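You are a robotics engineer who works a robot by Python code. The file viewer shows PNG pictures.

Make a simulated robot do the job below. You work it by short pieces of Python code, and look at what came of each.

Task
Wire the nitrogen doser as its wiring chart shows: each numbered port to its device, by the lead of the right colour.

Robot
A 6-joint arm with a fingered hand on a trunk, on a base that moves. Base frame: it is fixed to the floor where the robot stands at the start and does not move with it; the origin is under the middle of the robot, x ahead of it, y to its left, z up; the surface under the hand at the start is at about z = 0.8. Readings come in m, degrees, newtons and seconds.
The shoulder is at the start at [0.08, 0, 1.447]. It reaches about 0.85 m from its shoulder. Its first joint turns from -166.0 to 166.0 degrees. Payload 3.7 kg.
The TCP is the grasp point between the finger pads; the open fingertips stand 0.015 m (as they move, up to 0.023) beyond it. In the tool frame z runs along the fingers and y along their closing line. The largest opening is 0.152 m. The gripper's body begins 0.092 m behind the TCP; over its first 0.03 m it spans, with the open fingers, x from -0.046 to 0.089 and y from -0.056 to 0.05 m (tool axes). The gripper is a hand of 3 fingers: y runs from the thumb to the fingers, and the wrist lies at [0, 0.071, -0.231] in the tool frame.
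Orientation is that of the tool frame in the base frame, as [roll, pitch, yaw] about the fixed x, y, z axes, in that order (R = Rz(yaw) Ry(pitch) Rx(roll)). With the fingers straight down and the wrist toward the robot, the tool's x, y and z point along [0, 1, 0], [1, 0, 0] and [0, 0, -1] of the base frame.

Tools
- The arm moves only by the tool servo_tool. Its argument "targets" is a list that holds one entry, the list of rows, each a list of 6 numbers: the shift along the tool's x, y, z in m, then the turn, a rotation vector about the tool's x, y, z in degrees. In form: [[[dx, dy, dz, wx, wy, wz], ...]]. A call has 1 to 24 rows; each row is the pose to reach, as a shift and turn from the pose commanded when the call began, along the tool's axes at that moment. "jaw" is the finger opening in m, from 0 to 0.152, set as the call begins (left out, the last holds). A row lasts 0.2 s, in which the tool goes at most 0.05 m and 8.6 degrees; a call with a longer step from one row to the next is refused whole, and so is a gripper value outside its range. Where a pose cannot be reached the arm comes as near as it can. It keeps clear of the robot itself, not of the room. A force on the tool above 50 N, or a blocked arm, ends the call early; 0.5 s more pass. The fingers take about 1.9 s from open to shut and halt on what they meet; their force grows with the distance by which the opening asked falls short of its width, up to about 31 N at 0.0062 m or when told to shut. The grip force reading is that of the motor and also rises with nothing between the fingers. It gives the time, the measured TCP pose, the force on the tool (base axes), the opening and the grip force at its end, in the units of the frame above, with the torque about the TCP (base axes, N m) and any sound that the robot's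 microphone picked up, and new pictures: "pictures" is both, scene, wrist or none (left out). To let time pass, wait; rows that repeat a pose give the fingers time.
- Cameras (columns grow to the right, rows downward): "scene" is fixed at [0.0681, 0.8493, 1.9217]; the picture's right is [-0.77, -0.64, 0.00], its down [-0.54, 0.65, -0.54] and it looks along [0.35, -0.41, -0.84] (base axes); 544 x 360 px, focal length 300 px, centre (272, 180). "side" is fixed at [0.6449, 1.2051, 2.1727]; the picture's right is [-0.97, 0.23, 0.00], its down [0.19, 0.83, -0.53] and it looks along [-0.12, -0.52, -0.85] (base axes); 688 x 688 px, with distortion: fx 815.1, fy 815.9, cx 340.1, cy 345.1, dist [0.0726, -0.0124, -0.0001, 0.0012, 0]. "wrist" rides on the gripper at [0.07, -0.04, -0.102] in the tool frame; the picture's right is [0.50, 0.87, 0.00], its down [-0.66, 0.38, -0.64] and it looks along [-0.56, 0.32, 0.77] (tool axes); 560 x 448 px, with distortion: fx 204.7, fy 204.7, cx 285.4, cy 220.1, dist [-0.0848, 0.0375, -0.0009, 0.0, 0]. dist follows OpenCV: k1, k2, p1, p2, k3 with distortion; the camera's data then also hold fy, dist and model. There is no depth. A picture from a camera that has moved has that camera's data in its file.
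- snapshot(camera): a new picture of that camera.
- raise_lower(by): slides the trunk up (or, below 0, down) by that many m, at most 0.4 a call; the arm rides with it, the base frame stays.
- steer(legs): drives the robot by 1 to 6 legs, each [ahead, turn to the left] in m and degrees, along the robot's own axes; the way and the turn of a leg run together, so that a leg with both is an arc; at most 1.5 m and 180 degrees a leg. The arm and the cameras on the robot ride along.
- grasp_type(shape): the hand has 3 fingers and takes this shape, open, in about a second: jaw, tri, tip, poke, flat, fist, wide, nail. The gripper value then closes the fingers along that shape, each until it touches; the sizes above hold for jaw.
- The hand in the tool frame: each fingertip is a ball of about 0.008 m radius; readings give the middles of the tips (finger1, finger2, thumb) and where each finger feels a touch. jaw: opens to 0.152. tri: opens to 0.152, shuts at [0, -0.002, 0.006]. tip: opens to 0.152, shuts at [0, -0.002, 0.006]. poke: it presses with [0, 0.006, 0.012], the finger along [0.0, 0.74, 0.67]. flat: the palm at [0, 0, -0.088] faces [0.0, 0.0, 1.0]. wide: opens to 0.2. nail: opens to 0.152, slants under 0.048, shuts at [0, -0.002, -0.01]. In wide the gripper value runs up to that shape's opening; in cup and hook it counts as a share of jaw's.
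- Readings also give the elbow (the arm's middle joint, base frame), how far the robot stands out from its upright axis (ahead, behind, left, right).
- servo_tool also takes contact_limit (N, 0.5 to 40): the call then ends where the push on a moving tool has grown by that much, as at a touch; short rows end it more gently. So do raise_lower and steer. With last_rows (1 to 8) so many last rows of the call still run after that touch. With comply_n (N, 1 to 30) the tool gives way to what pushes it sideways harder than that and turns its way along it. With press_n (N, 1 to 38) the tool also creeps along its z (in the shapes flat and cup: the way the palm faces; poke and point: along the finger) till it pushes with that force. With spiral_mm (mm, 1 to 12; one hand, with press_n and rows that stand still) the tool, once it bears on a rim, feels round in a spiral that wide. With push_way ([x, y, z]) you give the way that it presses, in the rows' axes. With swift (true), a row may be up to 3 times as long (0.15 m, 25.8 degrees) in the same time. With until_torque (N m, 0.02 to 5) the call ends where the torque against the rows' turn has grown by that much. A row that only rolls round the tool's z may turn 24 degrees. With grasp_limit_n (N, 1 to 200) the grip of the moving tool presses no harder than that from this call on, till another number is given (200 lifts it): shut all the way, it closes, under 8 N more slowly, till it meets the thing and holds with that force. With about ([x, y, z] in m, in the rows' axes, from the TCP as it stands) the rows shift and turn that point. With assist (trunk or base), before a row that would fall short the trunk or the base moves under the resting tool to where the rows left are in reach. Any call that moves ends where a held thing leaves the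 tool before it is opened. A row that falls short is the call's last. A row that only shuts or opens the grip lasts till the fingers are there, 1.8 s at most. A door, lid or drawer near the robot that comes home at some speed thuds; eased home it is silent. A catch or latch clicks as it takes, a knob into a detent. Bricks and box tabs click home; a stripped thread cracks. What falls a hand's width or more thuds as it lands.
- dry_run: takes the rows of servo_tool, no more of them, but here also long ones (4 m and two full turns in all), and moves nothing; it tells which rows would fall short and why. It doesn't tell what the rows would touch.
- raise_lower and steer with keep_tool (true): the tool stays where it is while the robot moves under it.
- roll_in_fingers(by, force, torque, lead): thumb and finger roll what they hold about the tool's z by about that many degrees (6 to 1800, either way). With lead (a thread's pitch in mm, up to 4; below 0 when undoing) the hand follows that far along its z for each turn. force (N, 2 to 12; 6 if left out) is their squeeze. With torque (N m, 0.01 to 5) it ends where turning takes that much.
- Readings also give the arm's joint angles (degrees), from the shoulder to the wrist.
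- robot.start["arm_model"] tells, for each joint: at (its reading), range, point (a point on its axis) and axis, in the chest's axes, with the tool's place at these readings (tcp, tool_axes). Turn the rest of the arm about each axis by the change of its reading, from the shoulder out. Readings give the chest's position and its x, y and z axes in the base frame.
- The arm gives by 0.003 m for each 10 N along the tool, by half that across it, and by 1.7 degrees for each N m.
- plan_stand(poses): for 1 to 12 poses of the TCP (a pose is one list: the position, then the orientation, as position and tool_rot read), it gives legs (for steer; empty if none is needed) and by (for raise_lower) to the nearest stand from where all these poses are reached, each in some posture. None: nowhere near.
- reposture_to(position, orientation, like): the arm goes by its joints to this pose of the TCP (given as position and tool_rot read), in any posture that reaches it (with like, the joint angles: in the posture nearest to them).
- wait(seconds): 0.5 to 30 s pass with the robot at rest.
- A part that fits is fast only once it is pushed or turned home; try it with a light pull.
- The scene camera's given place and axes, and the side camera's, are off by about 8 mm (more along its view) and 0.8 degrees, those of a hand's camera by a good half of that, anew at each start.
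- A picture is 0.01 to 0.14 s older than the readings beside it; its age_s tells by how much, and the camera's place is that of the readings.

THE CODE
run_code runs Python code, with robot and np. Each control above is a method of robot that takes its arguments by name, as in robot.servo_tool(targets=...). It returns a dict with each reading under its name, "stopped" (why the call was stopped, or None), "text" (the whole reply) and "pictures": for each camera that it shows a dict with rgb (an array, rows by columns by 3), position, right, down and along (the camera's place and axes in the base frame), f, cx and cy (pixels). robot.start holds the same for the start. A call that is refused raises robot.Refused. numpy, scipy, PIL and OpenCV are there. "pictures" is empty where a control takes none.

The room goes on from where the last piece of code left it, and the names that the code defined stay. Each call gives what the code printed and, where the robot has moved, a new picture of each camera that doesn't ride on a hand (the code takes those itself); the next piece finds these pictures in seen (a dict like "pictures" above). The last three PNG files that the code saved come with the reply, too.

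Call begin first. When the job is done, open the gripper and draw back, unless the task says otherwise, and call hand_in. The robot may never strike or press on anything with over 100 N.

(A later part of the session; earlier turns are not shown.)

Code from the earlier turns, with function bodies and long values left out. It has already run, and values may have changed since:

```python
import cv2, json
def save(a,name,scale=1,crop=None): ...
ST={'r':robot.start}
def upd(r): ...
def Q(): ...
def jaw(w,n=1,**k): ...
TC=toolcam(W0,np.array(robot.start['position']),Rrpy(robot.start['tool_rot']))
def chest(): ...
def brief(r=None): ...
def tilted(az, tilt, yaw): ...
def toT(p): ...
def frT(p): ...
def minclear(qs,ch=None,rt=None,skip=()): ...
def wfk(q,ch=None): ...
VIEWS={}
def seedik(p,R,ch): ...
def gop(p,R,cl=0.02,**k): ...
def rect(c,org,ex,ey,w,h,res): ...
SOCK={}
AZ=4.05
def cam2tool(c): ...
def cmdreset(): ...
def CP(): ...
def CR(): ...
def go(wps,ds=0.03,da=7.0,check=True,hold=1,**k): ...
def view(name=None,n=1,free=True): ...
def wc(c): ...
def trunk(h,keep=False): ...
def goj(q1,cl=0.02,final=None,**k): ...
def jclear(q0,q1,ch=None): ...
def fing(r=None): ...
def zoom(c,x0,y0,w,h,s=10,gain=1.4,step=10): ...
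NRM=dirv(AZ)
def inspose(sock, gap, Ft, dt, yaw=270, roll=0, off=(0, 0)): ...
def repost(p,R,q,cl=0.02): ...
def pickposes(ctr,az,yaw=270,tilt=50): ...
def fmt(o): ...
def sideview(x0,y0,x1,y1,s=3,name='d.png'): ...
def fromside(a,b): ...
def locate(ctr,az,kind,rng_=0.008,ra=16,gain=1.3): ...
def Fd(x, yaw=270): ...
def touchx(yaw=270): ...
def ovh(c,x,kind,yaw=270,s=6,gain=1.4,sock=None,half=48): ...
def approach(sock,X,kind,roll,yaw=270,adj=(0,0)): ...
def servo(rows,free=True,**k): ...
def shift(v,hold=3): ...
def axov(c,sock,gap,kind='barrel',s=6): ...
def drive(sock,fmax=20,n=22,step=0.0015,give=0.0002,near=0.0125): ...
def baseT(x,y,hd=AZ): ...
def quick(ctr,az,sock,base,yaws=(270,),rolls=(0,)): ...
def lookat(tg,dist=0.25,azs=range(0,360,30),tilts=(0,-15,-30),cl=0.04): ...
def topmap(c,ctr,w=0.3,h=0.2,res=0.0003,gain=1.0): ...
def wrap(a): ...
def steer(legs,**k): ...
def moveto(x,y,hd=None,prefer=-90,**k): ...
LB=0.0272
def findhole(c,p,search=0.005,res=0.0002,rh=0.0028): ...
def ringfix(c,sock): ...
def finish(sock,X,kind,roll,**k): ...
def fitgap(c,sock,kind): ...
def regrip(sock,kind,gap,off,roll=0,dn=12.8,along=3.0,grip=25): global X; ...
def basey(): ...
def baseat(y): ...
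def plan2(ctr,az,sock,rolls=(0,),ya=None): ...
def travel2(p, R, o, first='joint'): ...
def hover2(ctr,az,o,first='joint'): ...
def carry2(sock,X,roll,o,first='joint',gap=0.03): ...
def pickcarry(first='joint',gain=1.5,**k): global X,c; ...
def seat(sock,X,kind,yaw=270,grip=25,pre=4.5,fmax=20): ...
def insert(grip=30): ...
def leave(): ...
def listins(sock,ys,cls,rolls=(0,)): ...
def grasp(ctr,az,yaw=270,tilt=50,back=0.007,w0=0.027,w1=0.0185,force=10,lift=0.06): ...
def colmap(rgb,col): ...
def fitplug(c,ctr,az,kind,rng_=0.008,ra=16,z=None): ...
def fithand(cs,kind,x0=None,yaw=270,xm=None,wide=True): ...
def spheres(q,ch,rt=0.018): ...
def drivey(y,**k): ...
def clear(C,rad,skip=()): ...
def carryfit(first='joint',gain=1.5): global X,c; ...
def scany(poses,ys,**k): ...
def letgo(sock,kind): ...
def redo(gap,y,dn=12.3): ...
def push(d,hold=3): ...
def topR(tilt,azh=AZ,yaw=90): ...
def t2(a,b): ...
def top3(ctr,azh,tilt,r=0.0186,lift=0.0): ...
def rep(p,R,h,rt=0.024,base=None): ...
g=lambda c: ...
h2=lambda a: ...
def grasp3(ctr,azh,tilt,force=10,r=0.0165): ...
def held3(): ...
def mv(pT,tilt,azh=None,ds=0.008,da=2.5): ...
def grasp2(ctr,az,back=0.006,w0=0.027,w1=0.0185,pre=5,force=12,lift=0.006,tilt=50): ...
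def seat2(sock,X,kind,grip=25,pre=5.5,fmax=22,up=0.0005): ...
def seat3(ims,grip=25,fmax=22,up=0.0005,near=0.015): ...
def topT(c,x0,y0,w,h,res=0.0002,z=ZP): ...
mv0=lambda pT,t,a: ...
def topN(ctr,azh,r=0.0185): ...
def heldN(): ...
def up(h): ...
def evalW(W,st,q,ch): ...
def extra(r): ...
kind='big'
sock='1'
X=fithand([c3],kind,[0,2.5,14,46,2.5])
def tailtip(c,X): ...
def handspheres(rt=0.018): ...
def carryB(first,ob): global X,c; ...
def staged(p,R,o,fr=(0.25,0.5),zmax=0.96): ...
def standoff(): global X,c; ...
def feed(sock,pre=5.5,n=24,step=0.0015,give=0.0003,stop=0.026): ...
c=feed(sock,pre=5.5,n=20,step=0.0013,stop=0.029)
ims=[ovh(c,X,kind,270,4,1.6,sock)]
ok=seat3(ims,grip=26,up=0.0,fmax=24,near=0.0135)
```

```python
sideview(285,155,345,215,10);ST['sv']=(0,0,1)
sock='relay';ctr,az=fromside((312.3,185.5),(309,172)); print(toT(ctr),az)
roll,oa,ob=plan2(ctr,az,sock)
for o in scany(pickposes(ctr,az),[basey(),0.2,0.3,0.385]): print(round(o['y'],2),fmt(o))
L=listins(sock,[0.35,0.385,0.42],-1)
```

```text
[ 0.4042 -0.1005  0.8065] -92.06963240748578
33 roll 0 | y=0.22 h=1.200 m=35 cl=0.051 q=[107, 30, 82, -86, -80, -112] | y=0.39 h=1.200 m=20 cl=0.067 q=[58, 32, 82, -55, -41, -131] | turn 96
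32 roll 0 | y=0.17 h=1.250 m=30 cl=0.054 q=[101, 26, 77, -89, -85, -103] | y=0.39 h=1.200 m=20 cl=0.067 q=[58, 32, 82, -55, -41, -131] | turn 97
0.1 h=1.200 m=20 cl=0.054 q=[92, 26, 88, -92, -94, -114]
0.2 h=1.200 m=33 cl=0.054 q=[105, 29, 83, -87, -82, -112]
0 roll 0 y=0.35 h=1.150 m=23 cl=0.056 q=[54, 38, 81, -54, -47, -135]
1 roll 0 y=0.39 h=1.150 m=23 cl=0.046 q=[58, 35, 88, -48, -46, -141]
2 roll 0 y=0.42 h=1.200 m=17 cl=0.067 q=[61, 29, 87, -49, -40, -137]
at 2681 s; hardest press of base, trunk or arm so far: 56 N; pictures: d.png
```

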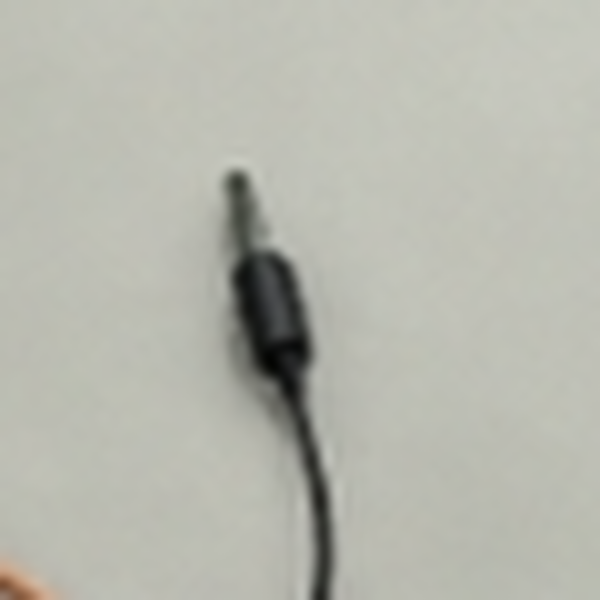

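```python
leave();go([(CP()-NRM*0.04+[0,0,0.02],CR())]);trunk(1.38);drivey(oa['y'])
ps=pickposes(ctr,az);ch=list(chest());ch[2]=oa['h'];q1=min(seedik(*ps[0],ch),key=lambda s:np.abs(s-oa['q0']).max());q0=Q();print(jclear(q0,q1))
for t in (0.45,0.72,1.0):
    qm=q0+(q1-q0)*t;pm,Rm=wfk(qm)
    try: repost(pm,Rm,qm,0.04);print(t,Q().round())
    except robot.Refused as e: print(t,e)
assert np.abs(Q()-q1).max()<10
trunk(oa['h']);go([ps[1]],jaw=0.03)
ctr,az=locate(ctr,az,kind,0.01,16,gain=1.6)
```

```text
base T [-0.002  0.223] 93.8
(0.0637, 'column')
0.45 [ 81.  29.  90.  36.  -8. -31.]
0.72 [ 94.  29.  86. -22. -44. -72.]
1.0 [ 107.   30.   82.  -85.  -80. -113.]
plug [ 0.4107 -0.0703  0.8065] -90.5 score 1.81 moved [0.4 1.4 0. ]
at 2700 s; hardest press of base, trunk or arm so far: 56 N; pictures: scene, side, t.png
```

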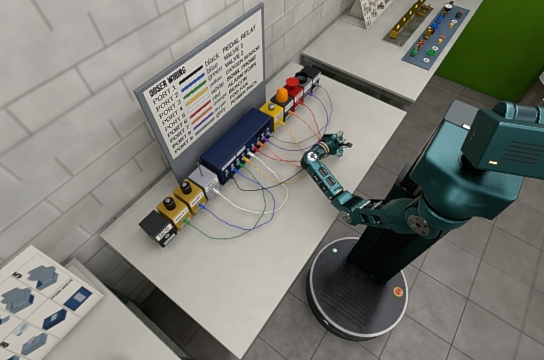

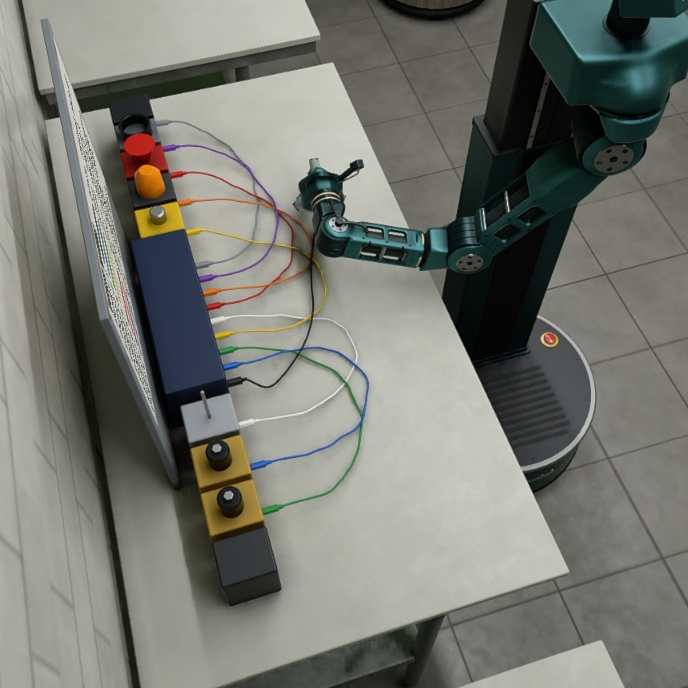

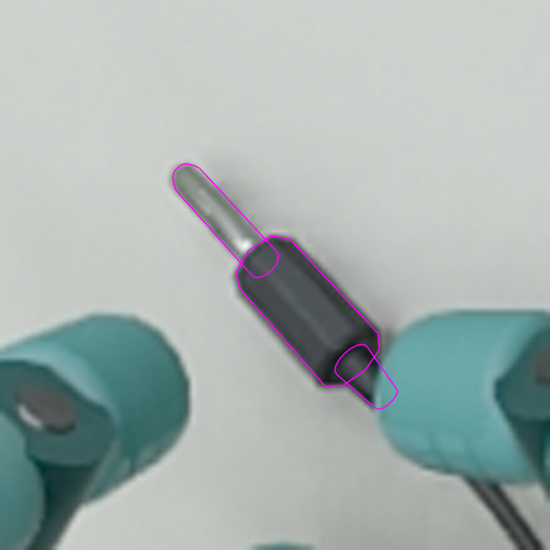

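```python
c0,c1=grasp2(ctr,az,back=0.0072,pre=3.2,force=10)
go([(CP()+[0,0,0.06]+frT([0,0.02,0]),CR())],ds=0.008);c2=view('inhand',2);fing();upd(robot.wait(seconds=3));c3=view('inhand',2);fing()
X=fithand([c3],kind,[0,1.5,13.3,45,1.7]);save(np.hstack([ovh(k_,X,kind,gain=1.4,s=4,half=62) for k_ in (c0,c2,c3)]),'t.png')
F,d=Fd(X);ST['pin']=F+d*0.027
p,R=inspose(sock,0.105,F,d,270,0);b=baseat(ob['y']);ch=[b[0],b[1],1.2,b[2]];q1=min(seedik(p+[0,0,0.04],R,ch),key=lambda s:np.abs(s-ob['q0']).max());print(q1,jclear(Q(),q1,ch))
for t in np.linspace(0,1,7): print(toT(wfk(Q()+(q1-Q())*t,ch)[0]).round(3))
```

```text
w 0.0191 gf 0.1 r [17.3 17.2 17.4] z [5.1 6.3 6.3] F [0.52, -0.03, 3.24] {'touch': [[0.0167, 0.0149, 0.0109], [-0.0165, 0.0155, 0.0096], None]}
w 0.0168 gf 10.2 r [13.3 15.   7.3] z [4.7 5.1 1.2] F [-0.15, 0.35, 1.35] {'touch': [[0.0056, 0.0061, 0.0055], [-0.0079, 0.0082, 0.0053], None]}
w 0.0172 gf 9.9 r [13.3 15.   7.3] z [4.7 5.1 1.2] F [-0.03, -0.02, -0.14] {'touch': [[0.006, 0.0066, 0.005], [-0.0067, 0.0083, 0.005], None]}
touches True 0.8211 True 0.8203 [np.float64(2.6), np.float64(3.2)] 0.8185 nominal 0.8186 asked 0.007
w 0.0172 gf 9.9 r [13.3 15.   7.3] z [4.7 5.1 1.2] F [-0.23, -0.32, 0.0] {'touch': [[0.0066, 0.0073, 0.0044], [-0.0069, 0.0082, 0.0049], None]}
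w 0.0172 gf 10.2 r [13.3 15.   7.3] z [4.7 5.1 1.2] F [-0.07, 0.04, -0.31] {'touch': [[0.0065, 0.0068, 0.0049], [-0.0074, 0.0081, 0.0049], None]}
w 0.0172 gf 10.1 r [13.3 15.   7.3] z [4.7 5.1 1.2] F [-0.08, -0.32, -0.24] {'touch': [[0.0063, 0.0077, 0.0052], [-0.0076, 0.008, 0.0055], None]}
inhand lat,along,down,tilt,yaw [-0.6  1.7 13.  46.3  2.1] score 0.88 xm -0.5
[  56.3515   28.2843   90.2125  -48.189   -44.0897 -139.0131] (0.0504, 'devs')
[0.405 0.091 0.887]
[0.481 0.167 0.881]
[0.542 0.258 0.878]
[0.585 0.364 0.879]
[0.607 0.478 0.883]
[0.606 0.597 0.89 ]
[0.581 0.715 0.902]
at 2730 s; hardest press of base, trunk or arm so far: 56 N; pictures: scene, side, t.png
```

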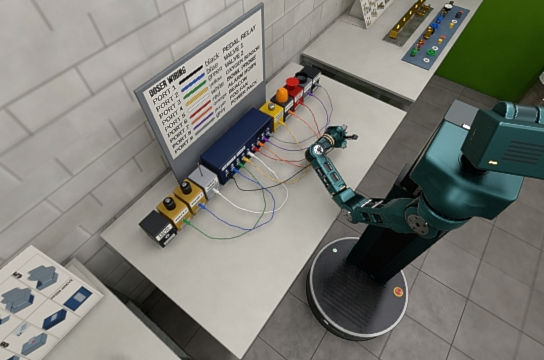

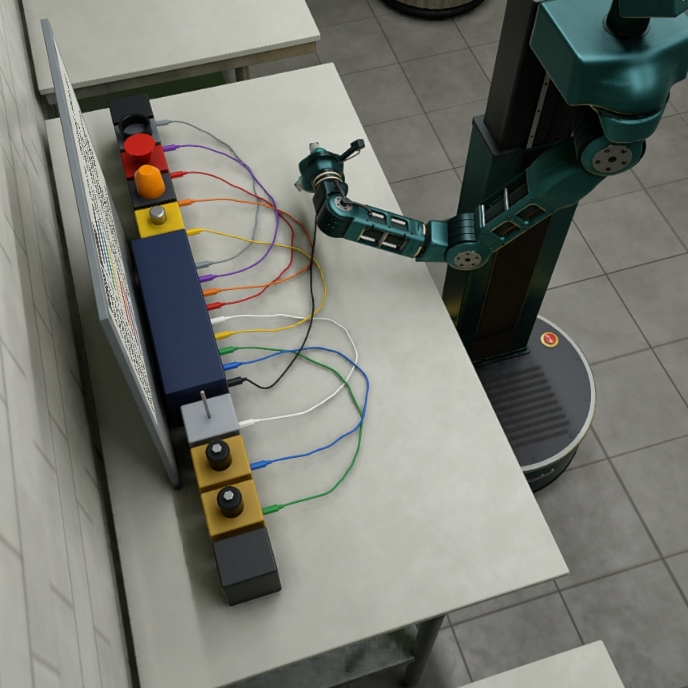

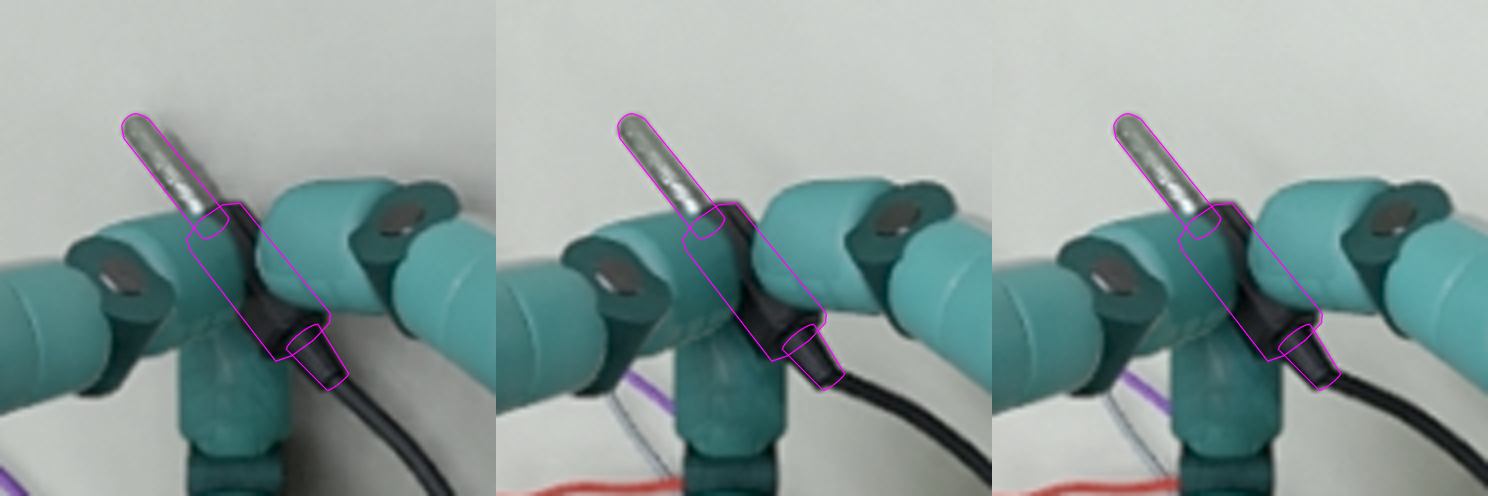

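```python
trunk(1.24);drivey(ob['y']);fing()
Wc=[(frT([0.44,0.40,0.94]),tilted(-50,48,270)),(frT([0.50,0.62,0.94]),tilted(-12,46,270)),(p+[0,0,0.08],R)]
ok,q=evalW(Wc,(CP(),CR()),Q(),chest())
if ok:
    for w in Wc:
        for k_ in range(3):
            r=go([w],ds=0.018,da=4)
            if not r['stopped'] or touchx() is None: break
        fing();assert touchx() is not None
    trunk(1.2);standoff()
```

```text
base T [-0.001  0.381] 93.9
w 0.0163 gf 9.5 r [13.3 15.   7.3] z [4.7 5.1 1.2] F [0.3, -0.5, 0.5] {'touch': [[0.0056, 0.0074, 0.0044], [-0.0072, 0.0077, 0.0054], None]}
0.0 [  69.   12.  116.  -79.  -79. -129.] 31 {'table': 0.092, 'column': 0.062}
0.0 [  53.   17.  109.  -62.  -64. -134.] 31 {}
0.0 [  56.   29.   90.  -49.  -45. -139.] 33 {'devs': 0.077}
w 0.016 gf 10.2 r [13.3 15.   7.3] z [4.7 5.1 1.2] F [0.5, 0.2, -0.7] {'touch': [[0.0064, 0.0074, 0.0044], [-0.0081, 0.008, 0.0052], None]}
w 0.016 gf 10.4 r [13.3 15.   7.3] z [4.7 5.1 1.2] F [0.3, 0.0, -1.0] {'touch': [[0.006, 0.0068, 0.0046], [-0.0074, 0.0075, 0.0047], None]}
w 0.0159 gf 10.1 r [13.3 15.   7.3] z [4.7 5.1 1.2] F [0.0, -0.7, -0.4] {'touch': [[0.0057, 0.0075, 0.0057], [-0.008, 0.0078, 0.0048], None]}
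w 0.0159 gf 9.5 r [13.3 15.   7.3] z [4.7 5.1 1.2] F [0.16, -0.03, -0.27] {'touch': [[0.0061, 0.0072, 0.0061], [-0.0078, 0.0084, 0.005], None]}
p [0.5777, 0.7582, 0.8604] rot [-133.9, 0.4, -83.6] F [-0.2, 0.4, -0.9] w 0.0159 gf 9.5 q [60.0, 34.0, 71.0, -58.0, -33.0, -124.0] ch [-0.028, 0.384, 1.2, 93.939] stop None
inhand lat,along,down,tilt,yaw [-0.9  1.7 12.8 47.3  1.9] score 0.77 xm -0.6
ring off [-2.   0.6] 0.97
at 2750 s; hardest press of base, trunk or arm so far: 56 N; pictures: scene, side, t.png
```

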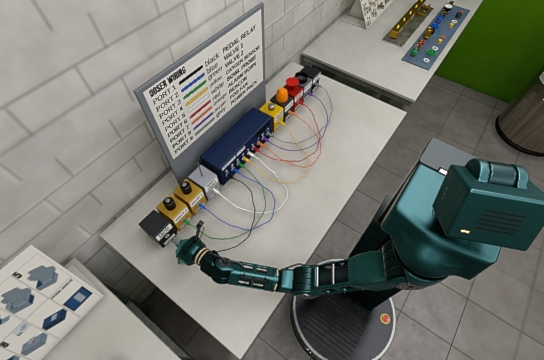

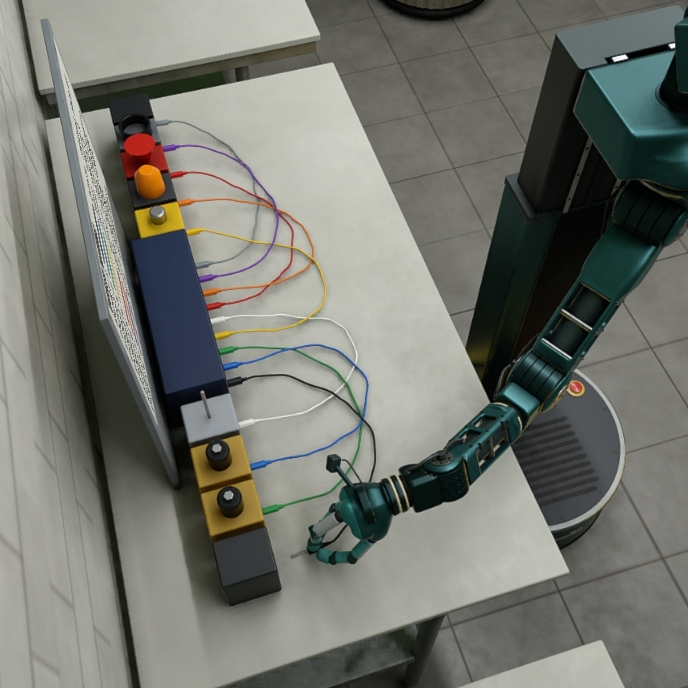

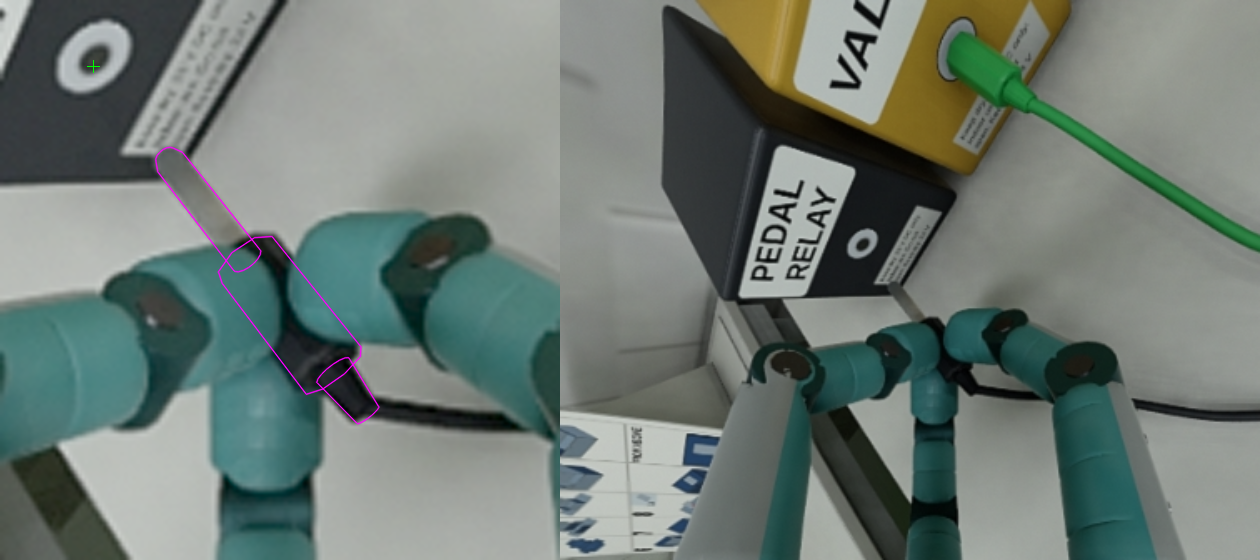

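```python
c=approach(sock,X,kind,0,adj=(-0.0003,0.0005));im0=ovh(c,X,kind,270,4,1.6,sock,half=62)
c=feed(sock,pre=3.5,n=6,step=0.001)
save(np.hstack([im0,ovh(c,X,kind,270,4,1.6,sock,half=62)]),'t.png')
```

```text
ring off [-1.1 -0.5] 0.98
stopped False pin depth mm 4.3
w 0.0159 gf 10.4 r [13.3 15.   7.3] z [4.7 5.1 1.2] F [-0.17, 0.27, 0.02] {'touch': [[0.0058, 0.0065, 0.0054], [-0.0076, 0.0074, 0.005], None]}
4.8:-0.1(0.2,0.2) 8.0:-0.1(-0.2,-0.0) 8.9:0.9(0.2,-0.7) 9.0:1.1(0.1,-0.3) 8.8:2.2(-0.9,-0.3) 10.0:3.3(-0.1,-0.2)
w 0.0159 gf 9.7 r [13.3 15.   7.3] z [4.7 5.1 1.2] F [-3.32, -0.36, -0.23] {'touch': [[0.0066, 0.0067, 0.0054], [-0.0081, 0.0077, 0.0044], [0.0001, -0.0004, 0.0064]]}
at 2763 s; hardest press of base, trunk or arm so far: 56 N; pictures: scene, side, t.png
```

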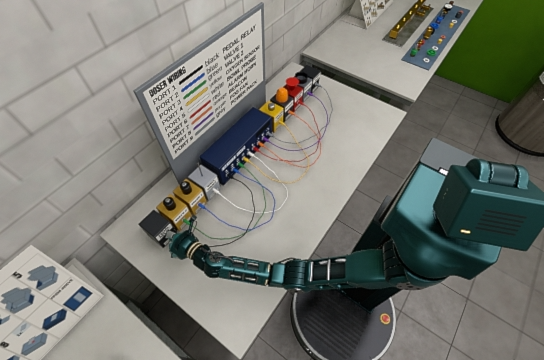

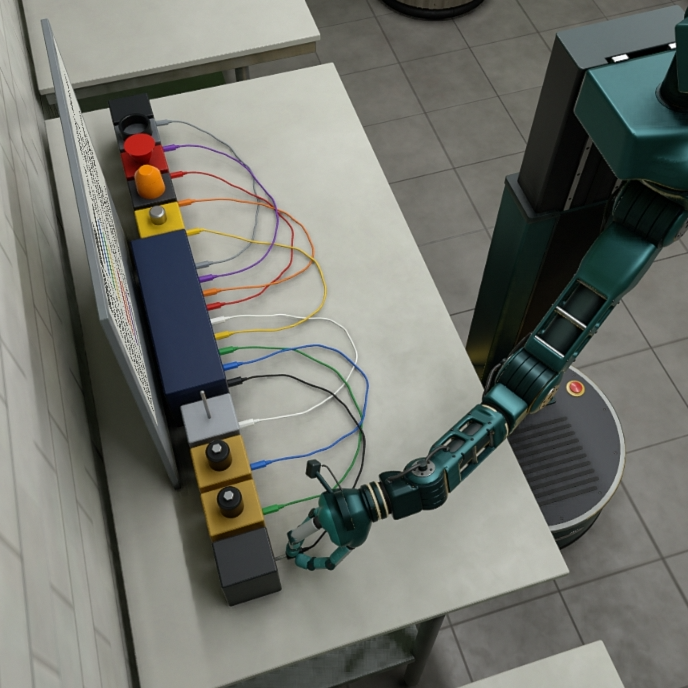

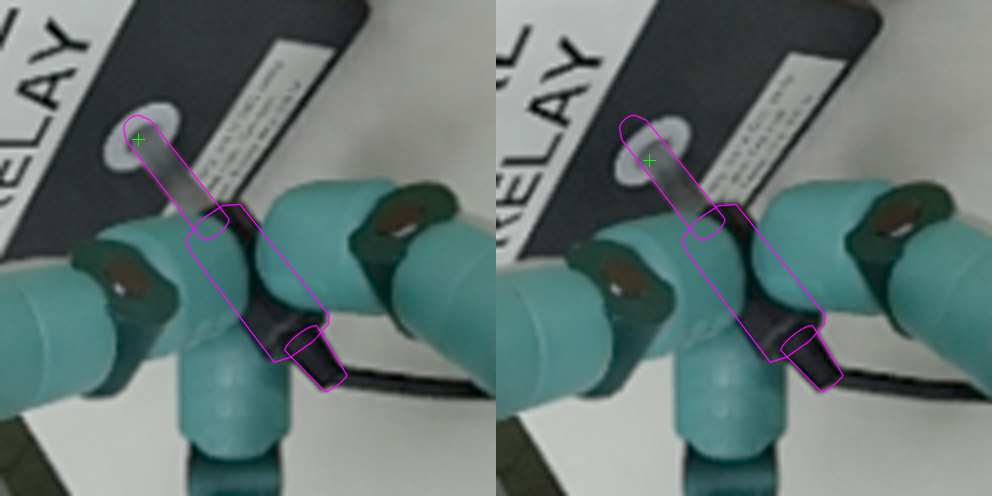

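```python
c=feed(sock,pre=5.5,n=4,step=0.001);ims=[ovh(c,X,kind,270,4,1.6,sock)]
ST['pin']=None
ok=seat3(ims,grip=26,up=0.0,fmax=24,near=0.0135);print(ok)
```

```text
11.1:4.4(-0.5,0.1) 11.1:4.2(-0.4,-1.0) 11.9:6.1(-0.4,-1.0)
w 0.0159 gf 9.8 r [13.3 15.   7.3] z [4.7 5.1 1.2] F [-6.07, -0.82, -0.99] {'touch': [[0.0061, 0.0069, 0.0056], [-0.0067, 0.008, 0.0052], None]}
w 0.0139 gf 25.9 r [12.  11.8  1.4] z [ 3.7  4.1 -2.7] F [-3.17, -0.68, 0.49] {'touch': [[0.006, 0.0076, 0.0074], [-0.006, 0.0083, 0.0065], [0.0003, 0.002, 0.0055]]}
  >> ['heard: snap']
33.0:3.0(-0.3,0.7) 31.5:4.0(0.6,0.6) 31.1:7.0(0.0,1.1) 31.8:8.9(0.4,1.2) 28.9:9.9(-0.5,0.7) 29.3:12.6(-0.2,1.5) 26.2:10.4(0.3,1.4) 24.0:10.7(-0.6,1.7) 23.2:10.3(-0.5,1.4) 20.8:10.0(-0.0,1.1) 19.9:10.2(-0.6,1.0) snap 19.6:12.0(0.0,0.3) 19.4:14.5(-1.3,1.6)
w 0.0138 gf 25.7 r [12.  11.8  0.6] z [ 3.9  4.1 -2.3] F [-14.37, -2.28, 1.57] {'touch': [[0.0056, 0.0081, 0.0093], [-0.0064, 0.0091, 0.0071], [0.001, 0.0016, 0.0053]]}
SNAP
unloaded [1.4 1.6 0.2] back 4 [2.2 1.4 1.9]
w 0.0164 gf 0.0 r [15.6 17.6 16.4] z [5.3 5.9 5.6] F [0.34, 0.93, 0.78] {'touch': [None, [-0.0084, 0.0096, 0.0084], None]}
True
at 2802 s; hardest press of base, trunk or arm so far: 56 N; pictures: scene, side, f.png
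```

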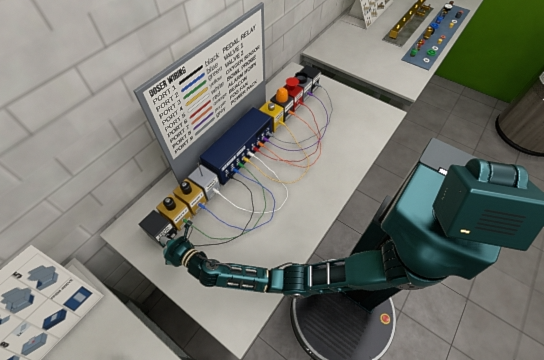

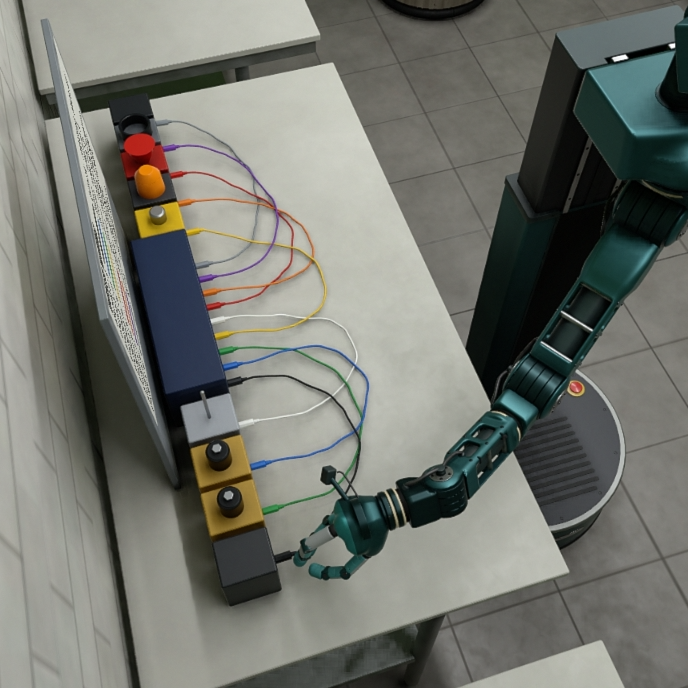

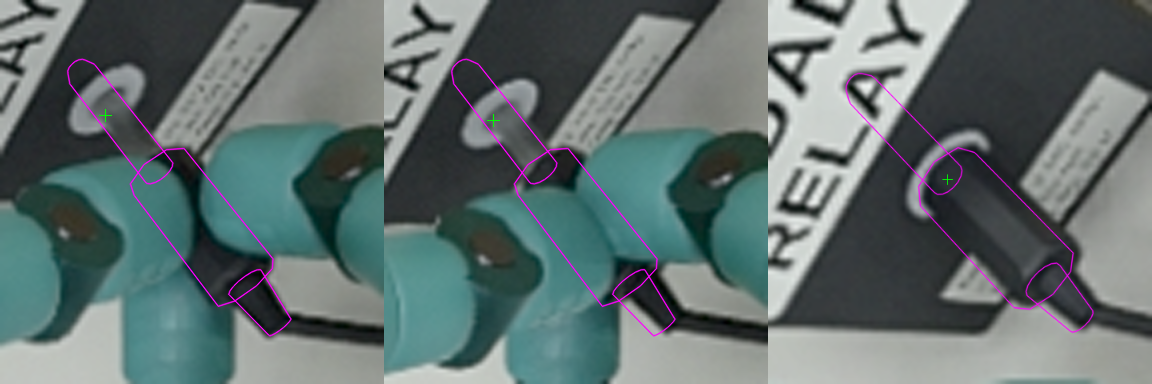

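```python
leave();go([(CP()-NRM*0.03+[0,0,0.04],CR())])
ch=list(chest());ch[2]=1.25;by=basey()
for azh,t,x,z,dy in [(-8,12,0.665,0.955,0.15),(-8,12,0.655,0.945,0.15),(-8,8,0.65,0.95,0.15),(-8,16,0.665,0.955,0.15)]:
    R=tilted(azh,t,270);p=frT([x,by+dy,z]);S_=seedik(p,R,ch);q=min(S_,key=lambda s:np.abs(s-Q()).max()) if S_ else None
    if q is None: print('no');continue
    C,rad=spheres(q,ch,0.012);Ct=toT(C);worst=[]
    for lo,hi in [([0.706,-9,0.8],[0.81,9,0.921]),([0.717,-9,0.8],[0.79,9,0.97]),([0.745,-9,0.8],[0.76,9,0.99]),([0.83,-9,0.8],[0.86,9,1.34]),([0.6,-9,0.8],[0.706,9,0.857])]:
        d_=np.maximum(np.array(lo)-Ct,Ct-np.array(hi));worst.append(round(float((np.linalg.norm(np.maximum(d_,0),axis=1)-rad).min()),3))
    print(azh,t,x,z,q.round(),'cam',toT(p+R@TC['position']).round(3),worst)
```

```text
-8 12 0.665 0.955 [  80.   57.   56.  -19.  -65. -158.] cam [0.668 0.464 1.064] [0.034, 0.017, 0.036, 0.12, 0.083]
-8 12 0.655 0.945 [  80.   54.   60.  -19.  -66. -158.] cam [0.658 0.464 1.054] [0.036, 0.022, 0.045, 0.13, 0.073]
-8 8 0.65 0.95 [  80.   57.   57.  -17.  -69. -159.] cam [0.66  0.463 1.058] [0.042, 0.025, 0.047, 0.132, 0.078]
-8 16 0.665 0.955 [  80.   54.   62.  -21.  -63. -157.] cam [0.66  0.466 1.065] [0.034, 0.02, 0.039, 0.123, 0.083]
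at 2804 s; hardest press of base, trunk or arm so far: 56 N; pictures: scene, side
```

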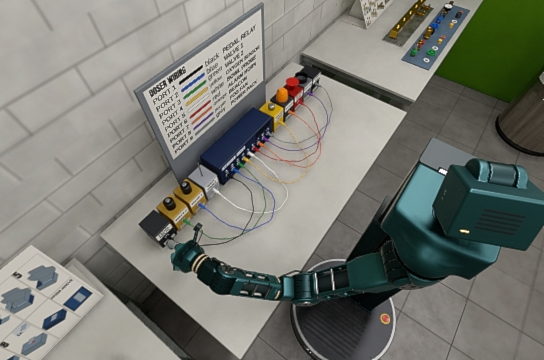

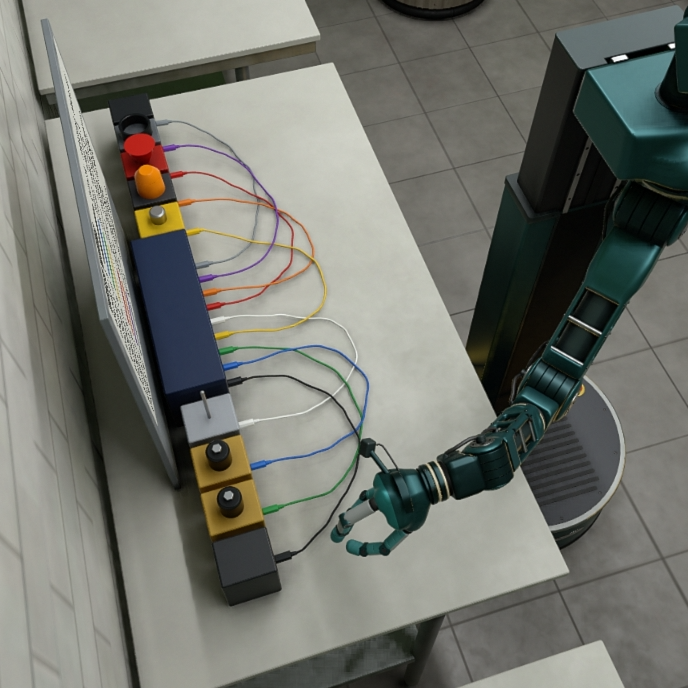

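```python
trunk(1.40);jaw(0.02,2)
qa=np.array([80,15,110,-15,-85,-150.]);qb=np.array([84,15,110,15,-85,150.]);print(jclear(Q(),qa),jclear(qa,qb))
goj(qa,0.04);repost(*wfk(qb),qb,0.05)
R=tilted(AZ+30,0,270);drivey(0.56);by=basey()
ch=list(chest());ch[2]=1.22;p=frT([0.617,by+0.12,0.912]);q=min(seedik(p,R,ch),key=lambda s:np.abs(s-Q()).max());print(q.round(),minclear(q,ch),toT(p+R@TC['position']))
gop(p+[0,0,chest()[2]-1.22],R,0.04)
r=upd(robot.raise_lower(by=1.22-chest()[2],contact_limit=3));cmdreset();brief()
INS=[];c=view(None,2);INS.append(c)
def strip(c,w=0.2,res=0.0002):
    y0=toT(wc(c)['position'])[1];im=rect(wc(c),frT([0.685,y0,0.849]),frT([0,-1,0]),frT([-1,0,0]),int(w/res),int(0.07/res),res);im=np.clip(255*(im/255.)**0.7,0,255).astype(np.uint8)
    for k_,s_ in SOCK.items():
        t=toT(s_);u=int((y0-t[1])/res+im.shape[1]/2)
        if 0<u<im.shape[1]:
            cv2.putText(im,k_,(u-10,18),0,0.6,(255,0,255),2)
            for xx in (t[0],t[0]-LB): v_=int((0.685-xx)/res+im.shape[0]/2);cv2.line(im,(u+45,v_),(u+60,v_),(255,0,255),1);cv2.line(im,(u-60,v_),(u-45,v_),(255,0,255),1)
    return im
save(strip(c,0.28),'t.png');save(g(c),'a.png')
```

```text
(0.1079, 'column') (0.1079, 'column')
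base T [-0.003  0.557] 94.0
[ 89.  57.  57.  19. -79. 153.] (0.0497, 'topsL') [0.6856 0.638  1.0152]
p [0.5676, 0.7199, 0.9113] rot [179.9, -0.2, -56.0] F [-0.3, 0.2, -0.5] w 0.02 gf 0.0 q [89.0, 57.0, 58.0, 18.0, -79.0, 153.0] ch [-0.041, 0.556, 1.224, 94.026] stop None
at 2834 s; hardest press of base, trunk or arm so far: 56 N; pictures: scene, side, t.png, a.png
```

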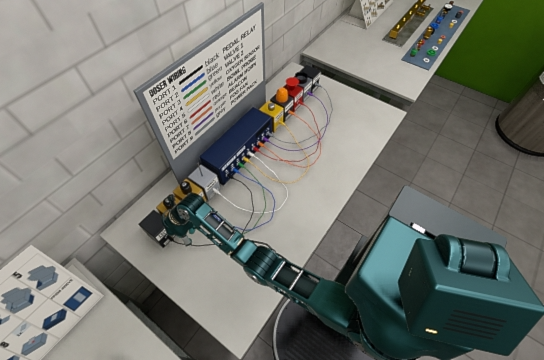

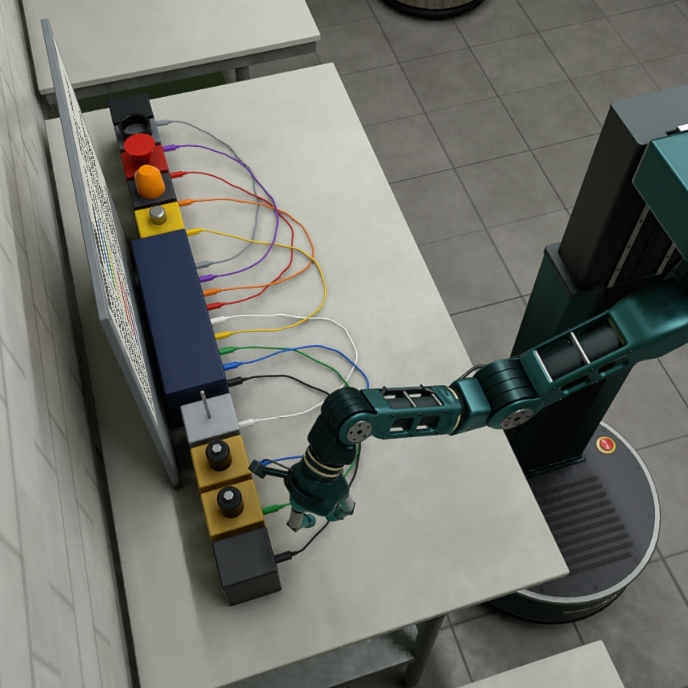

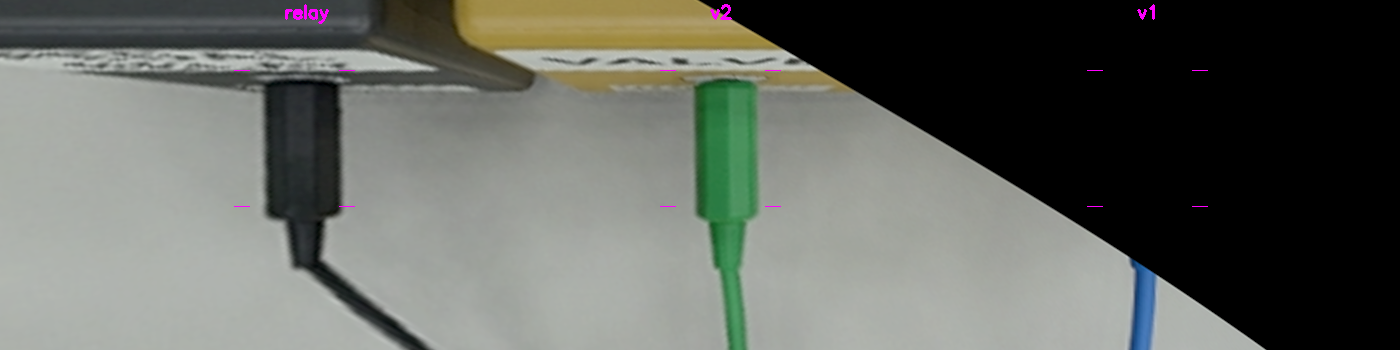

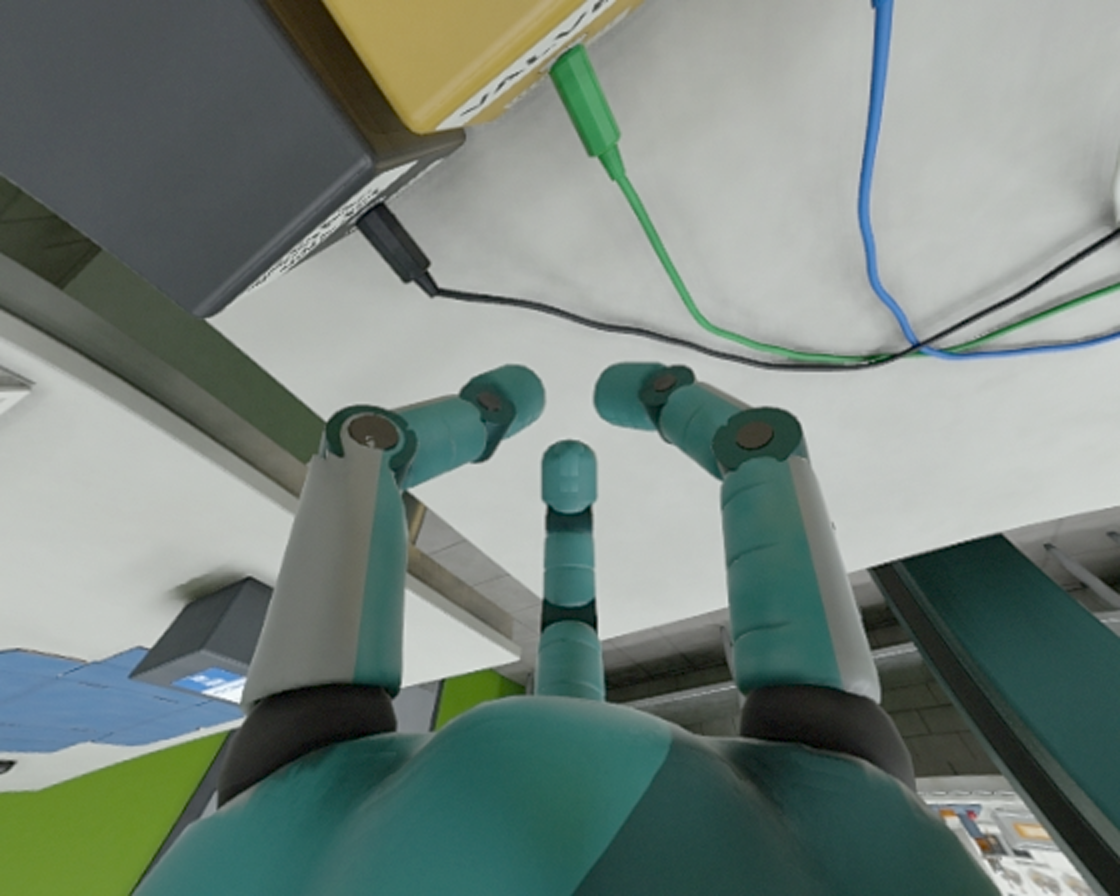

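```python
def strip2(c,res=0.0002):
    y0=toT(wc(c)['position'])[1]+0.06;w=0.18;im=rect(wc(c),frT([0.688,y0,0.849]),frT([0,-1,0]),frT([-1,0,0]),int(w/res),int(0.056/res),res);im=np.clip(255*(im/255.)**0.7,0,255).astype(np.uint8).copy()
    for k_,s_ in SOCK.items():
        t=toT(s_);u=int((y0-t[1])/res+im.shape[1]/2)
        if 0<u<im.shape[1]: cv2.putText(im,k_,(u-10,18),0,0.6,(255,0,255),2)
    return im
for yc in (0.435,0.28,0.17,0.065,-0.115,-0.28):
    drivey(yc-0.081);assert minclear(Q())[0]>0.025,minclear(Q())
    INS.append(view(None,2))
drivey(-0.41);go([(CP()+frT([0,-0.055,0]),CR())],ds=0.01);INS.append(view(None,2))
S2=[strip2(c) for c in INS]
save(np.vstack(S2[:4]),'a.png');save(np.vstack(S2[4:]),'b.png')
```

```text
base T [-0.002  0.355] 94.3
base T [-0.     0.201] 94.3
base T [0.001 0.09 ] 94.0
base T [ 0.    -0.013] 94.0
base T [ 0.001 -0.2  ] 94.2
base T [ 0.001 -0.358] 94.1
base T [-0.001 -0.411] 94.1
at 2851 s; hardest press of base, trunk or arm so far: 56 N; pictures: scene, side, a.png, b.png
```

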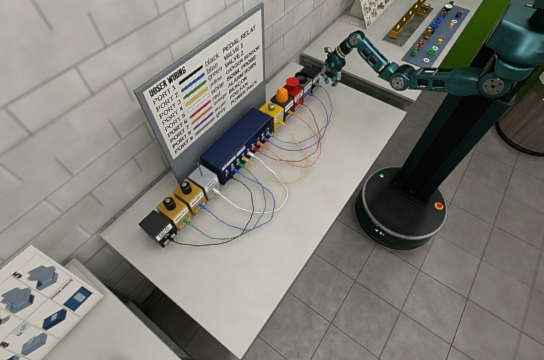

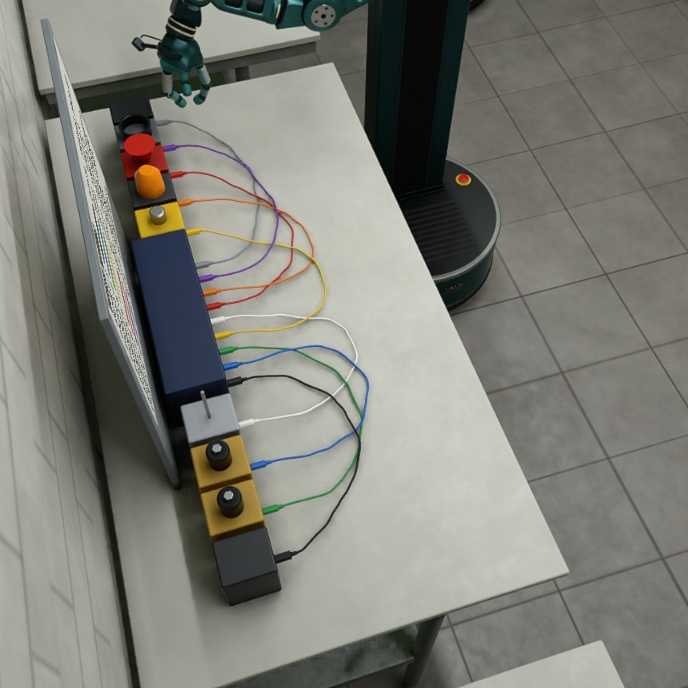

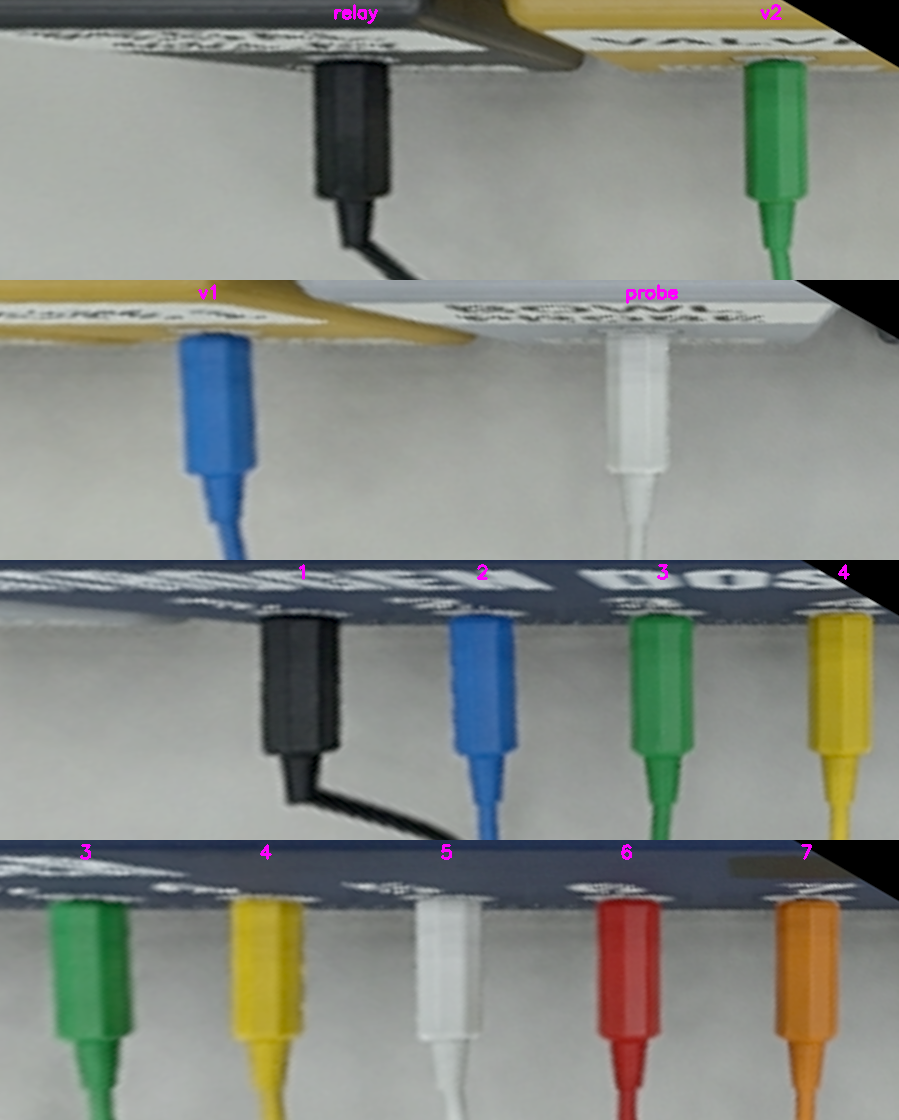

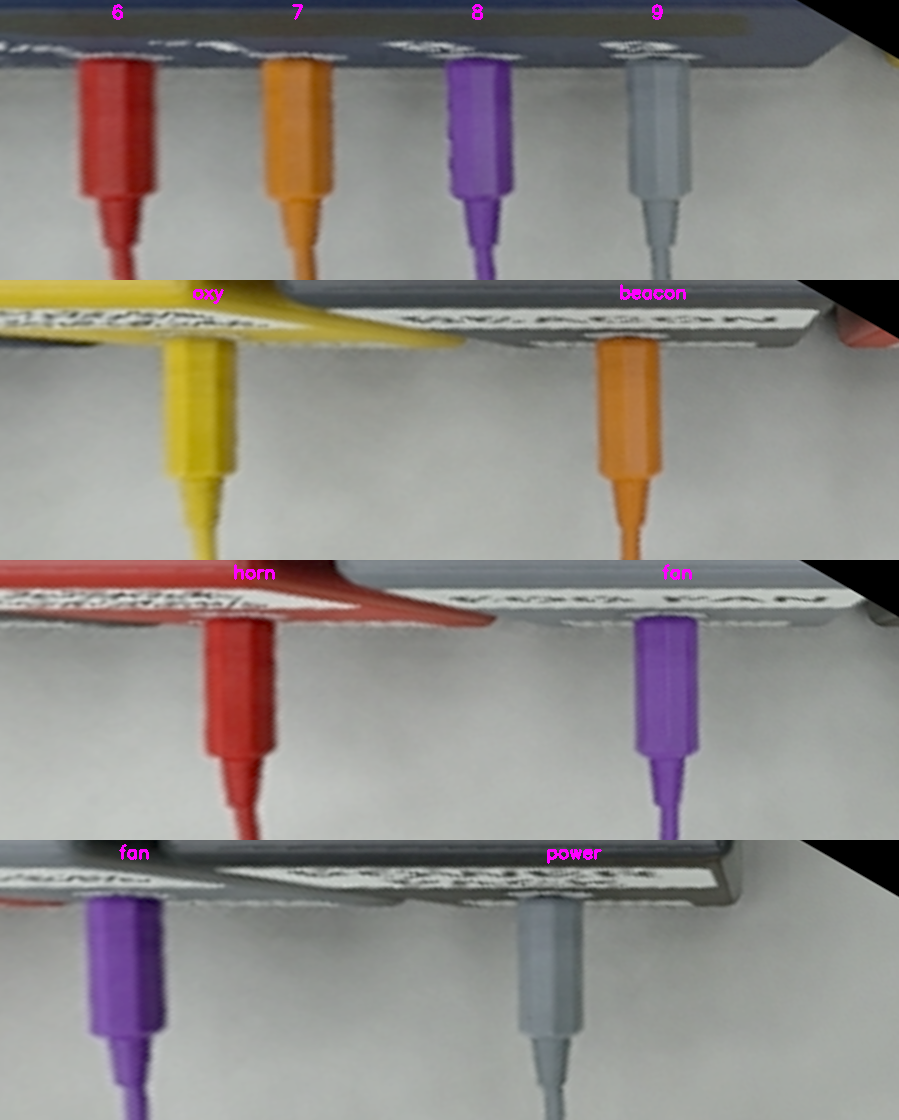

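```python
go([(CP()-NRM*0.1+[0,0,0.03],CR())]);trunk(1.36);drivey(0.0)
v=VIEWS['chart'];pv,Rv=(v['tcp'],v['R']) if 'tcp' in v else cam2tool(v);print(toT(pv),Rv.round(2))
for o in scany([(pv+[0,0,0.01],Rv),(pv,Rv)],[0.0,-0.15,0.15,0.3],rt=0.084): print(round(o['y'],2),fmt(o))
print(Q())
```

```text
base T [0.002 0.001] 93.8
[0.5309 0.1609 1.1   ] [[-0.26  0.06  0.96]
 [ 0.48  0.88  0.07]
 [-0.84  0.48 -0.26]]
0.0 h=1.450 m=32 cl=0.108 q=[66, 10, 106, -51, -83, -22]
-0.15 h=1.450 m=22 cl=0.108 q=[47, 24, 85, -59, -93, -7]
0.15 h=1.450 m=35 cl=0.106 q=[91, 5, 112, -35, -69, -40]
[  96.1   43.7   94.6   22.6 -103.1  156.2]
at 2858 s; hardest press of base, trunk or arm so far: 56 N; pictures: scene, side
```

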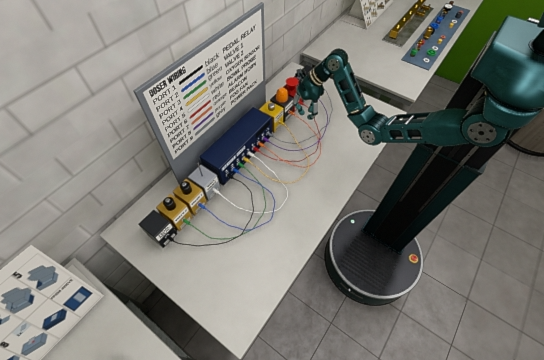

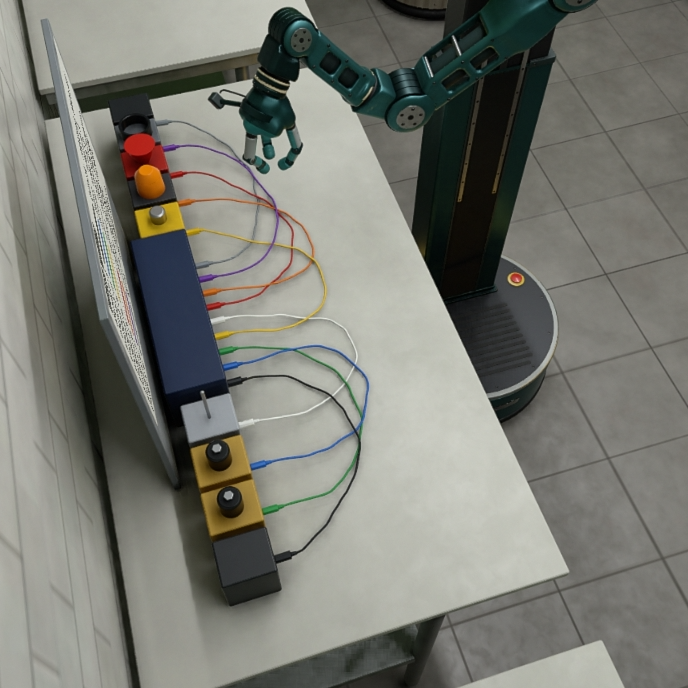

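```python
trunk(1.45);q1=min(seedik(pv,Rv,chest()),key=lambda s:np.abs(s-np.array([66,10,106,-51,-83,-22])).max())
qm=np.array([85,15,110,10,-90,140.]);print(jclear(Q(),qm),jclear(qm,q1))
goj(qm,0.05);repost(pv,Rv,q1,0.06);jaw(0.152,8);c=view('chart2',2);brief()
save(np.hstack([zoom(v,0,230,100,130,6,1.5),zoom(c,0,230,100,130,6,1.5)]),'a.png')
save(cv2.resize(c['rgb'][::-1,::-1],None,fx=2,fy=2,interpolation=cv2.INTER_CUBIC),'b.png')
```

```text
(0.095, 'column') (0.1079, 'column')
p [0.5183, 0.1982, 1.1012] rot [118.5, 56.8, 118.9] F [0.8, 0.1, -0.7] w 0.1508 gf 0.1 q [66.0, 10.0, 105.0, -51.0, -82.0, -21.0] ch [0.0, 0.0, 1.449, 93.773] stop None
at 2869 s; hardest press of base, trunk or arm so far: 56 N; pictures: scene, side, a.png, b.png
```

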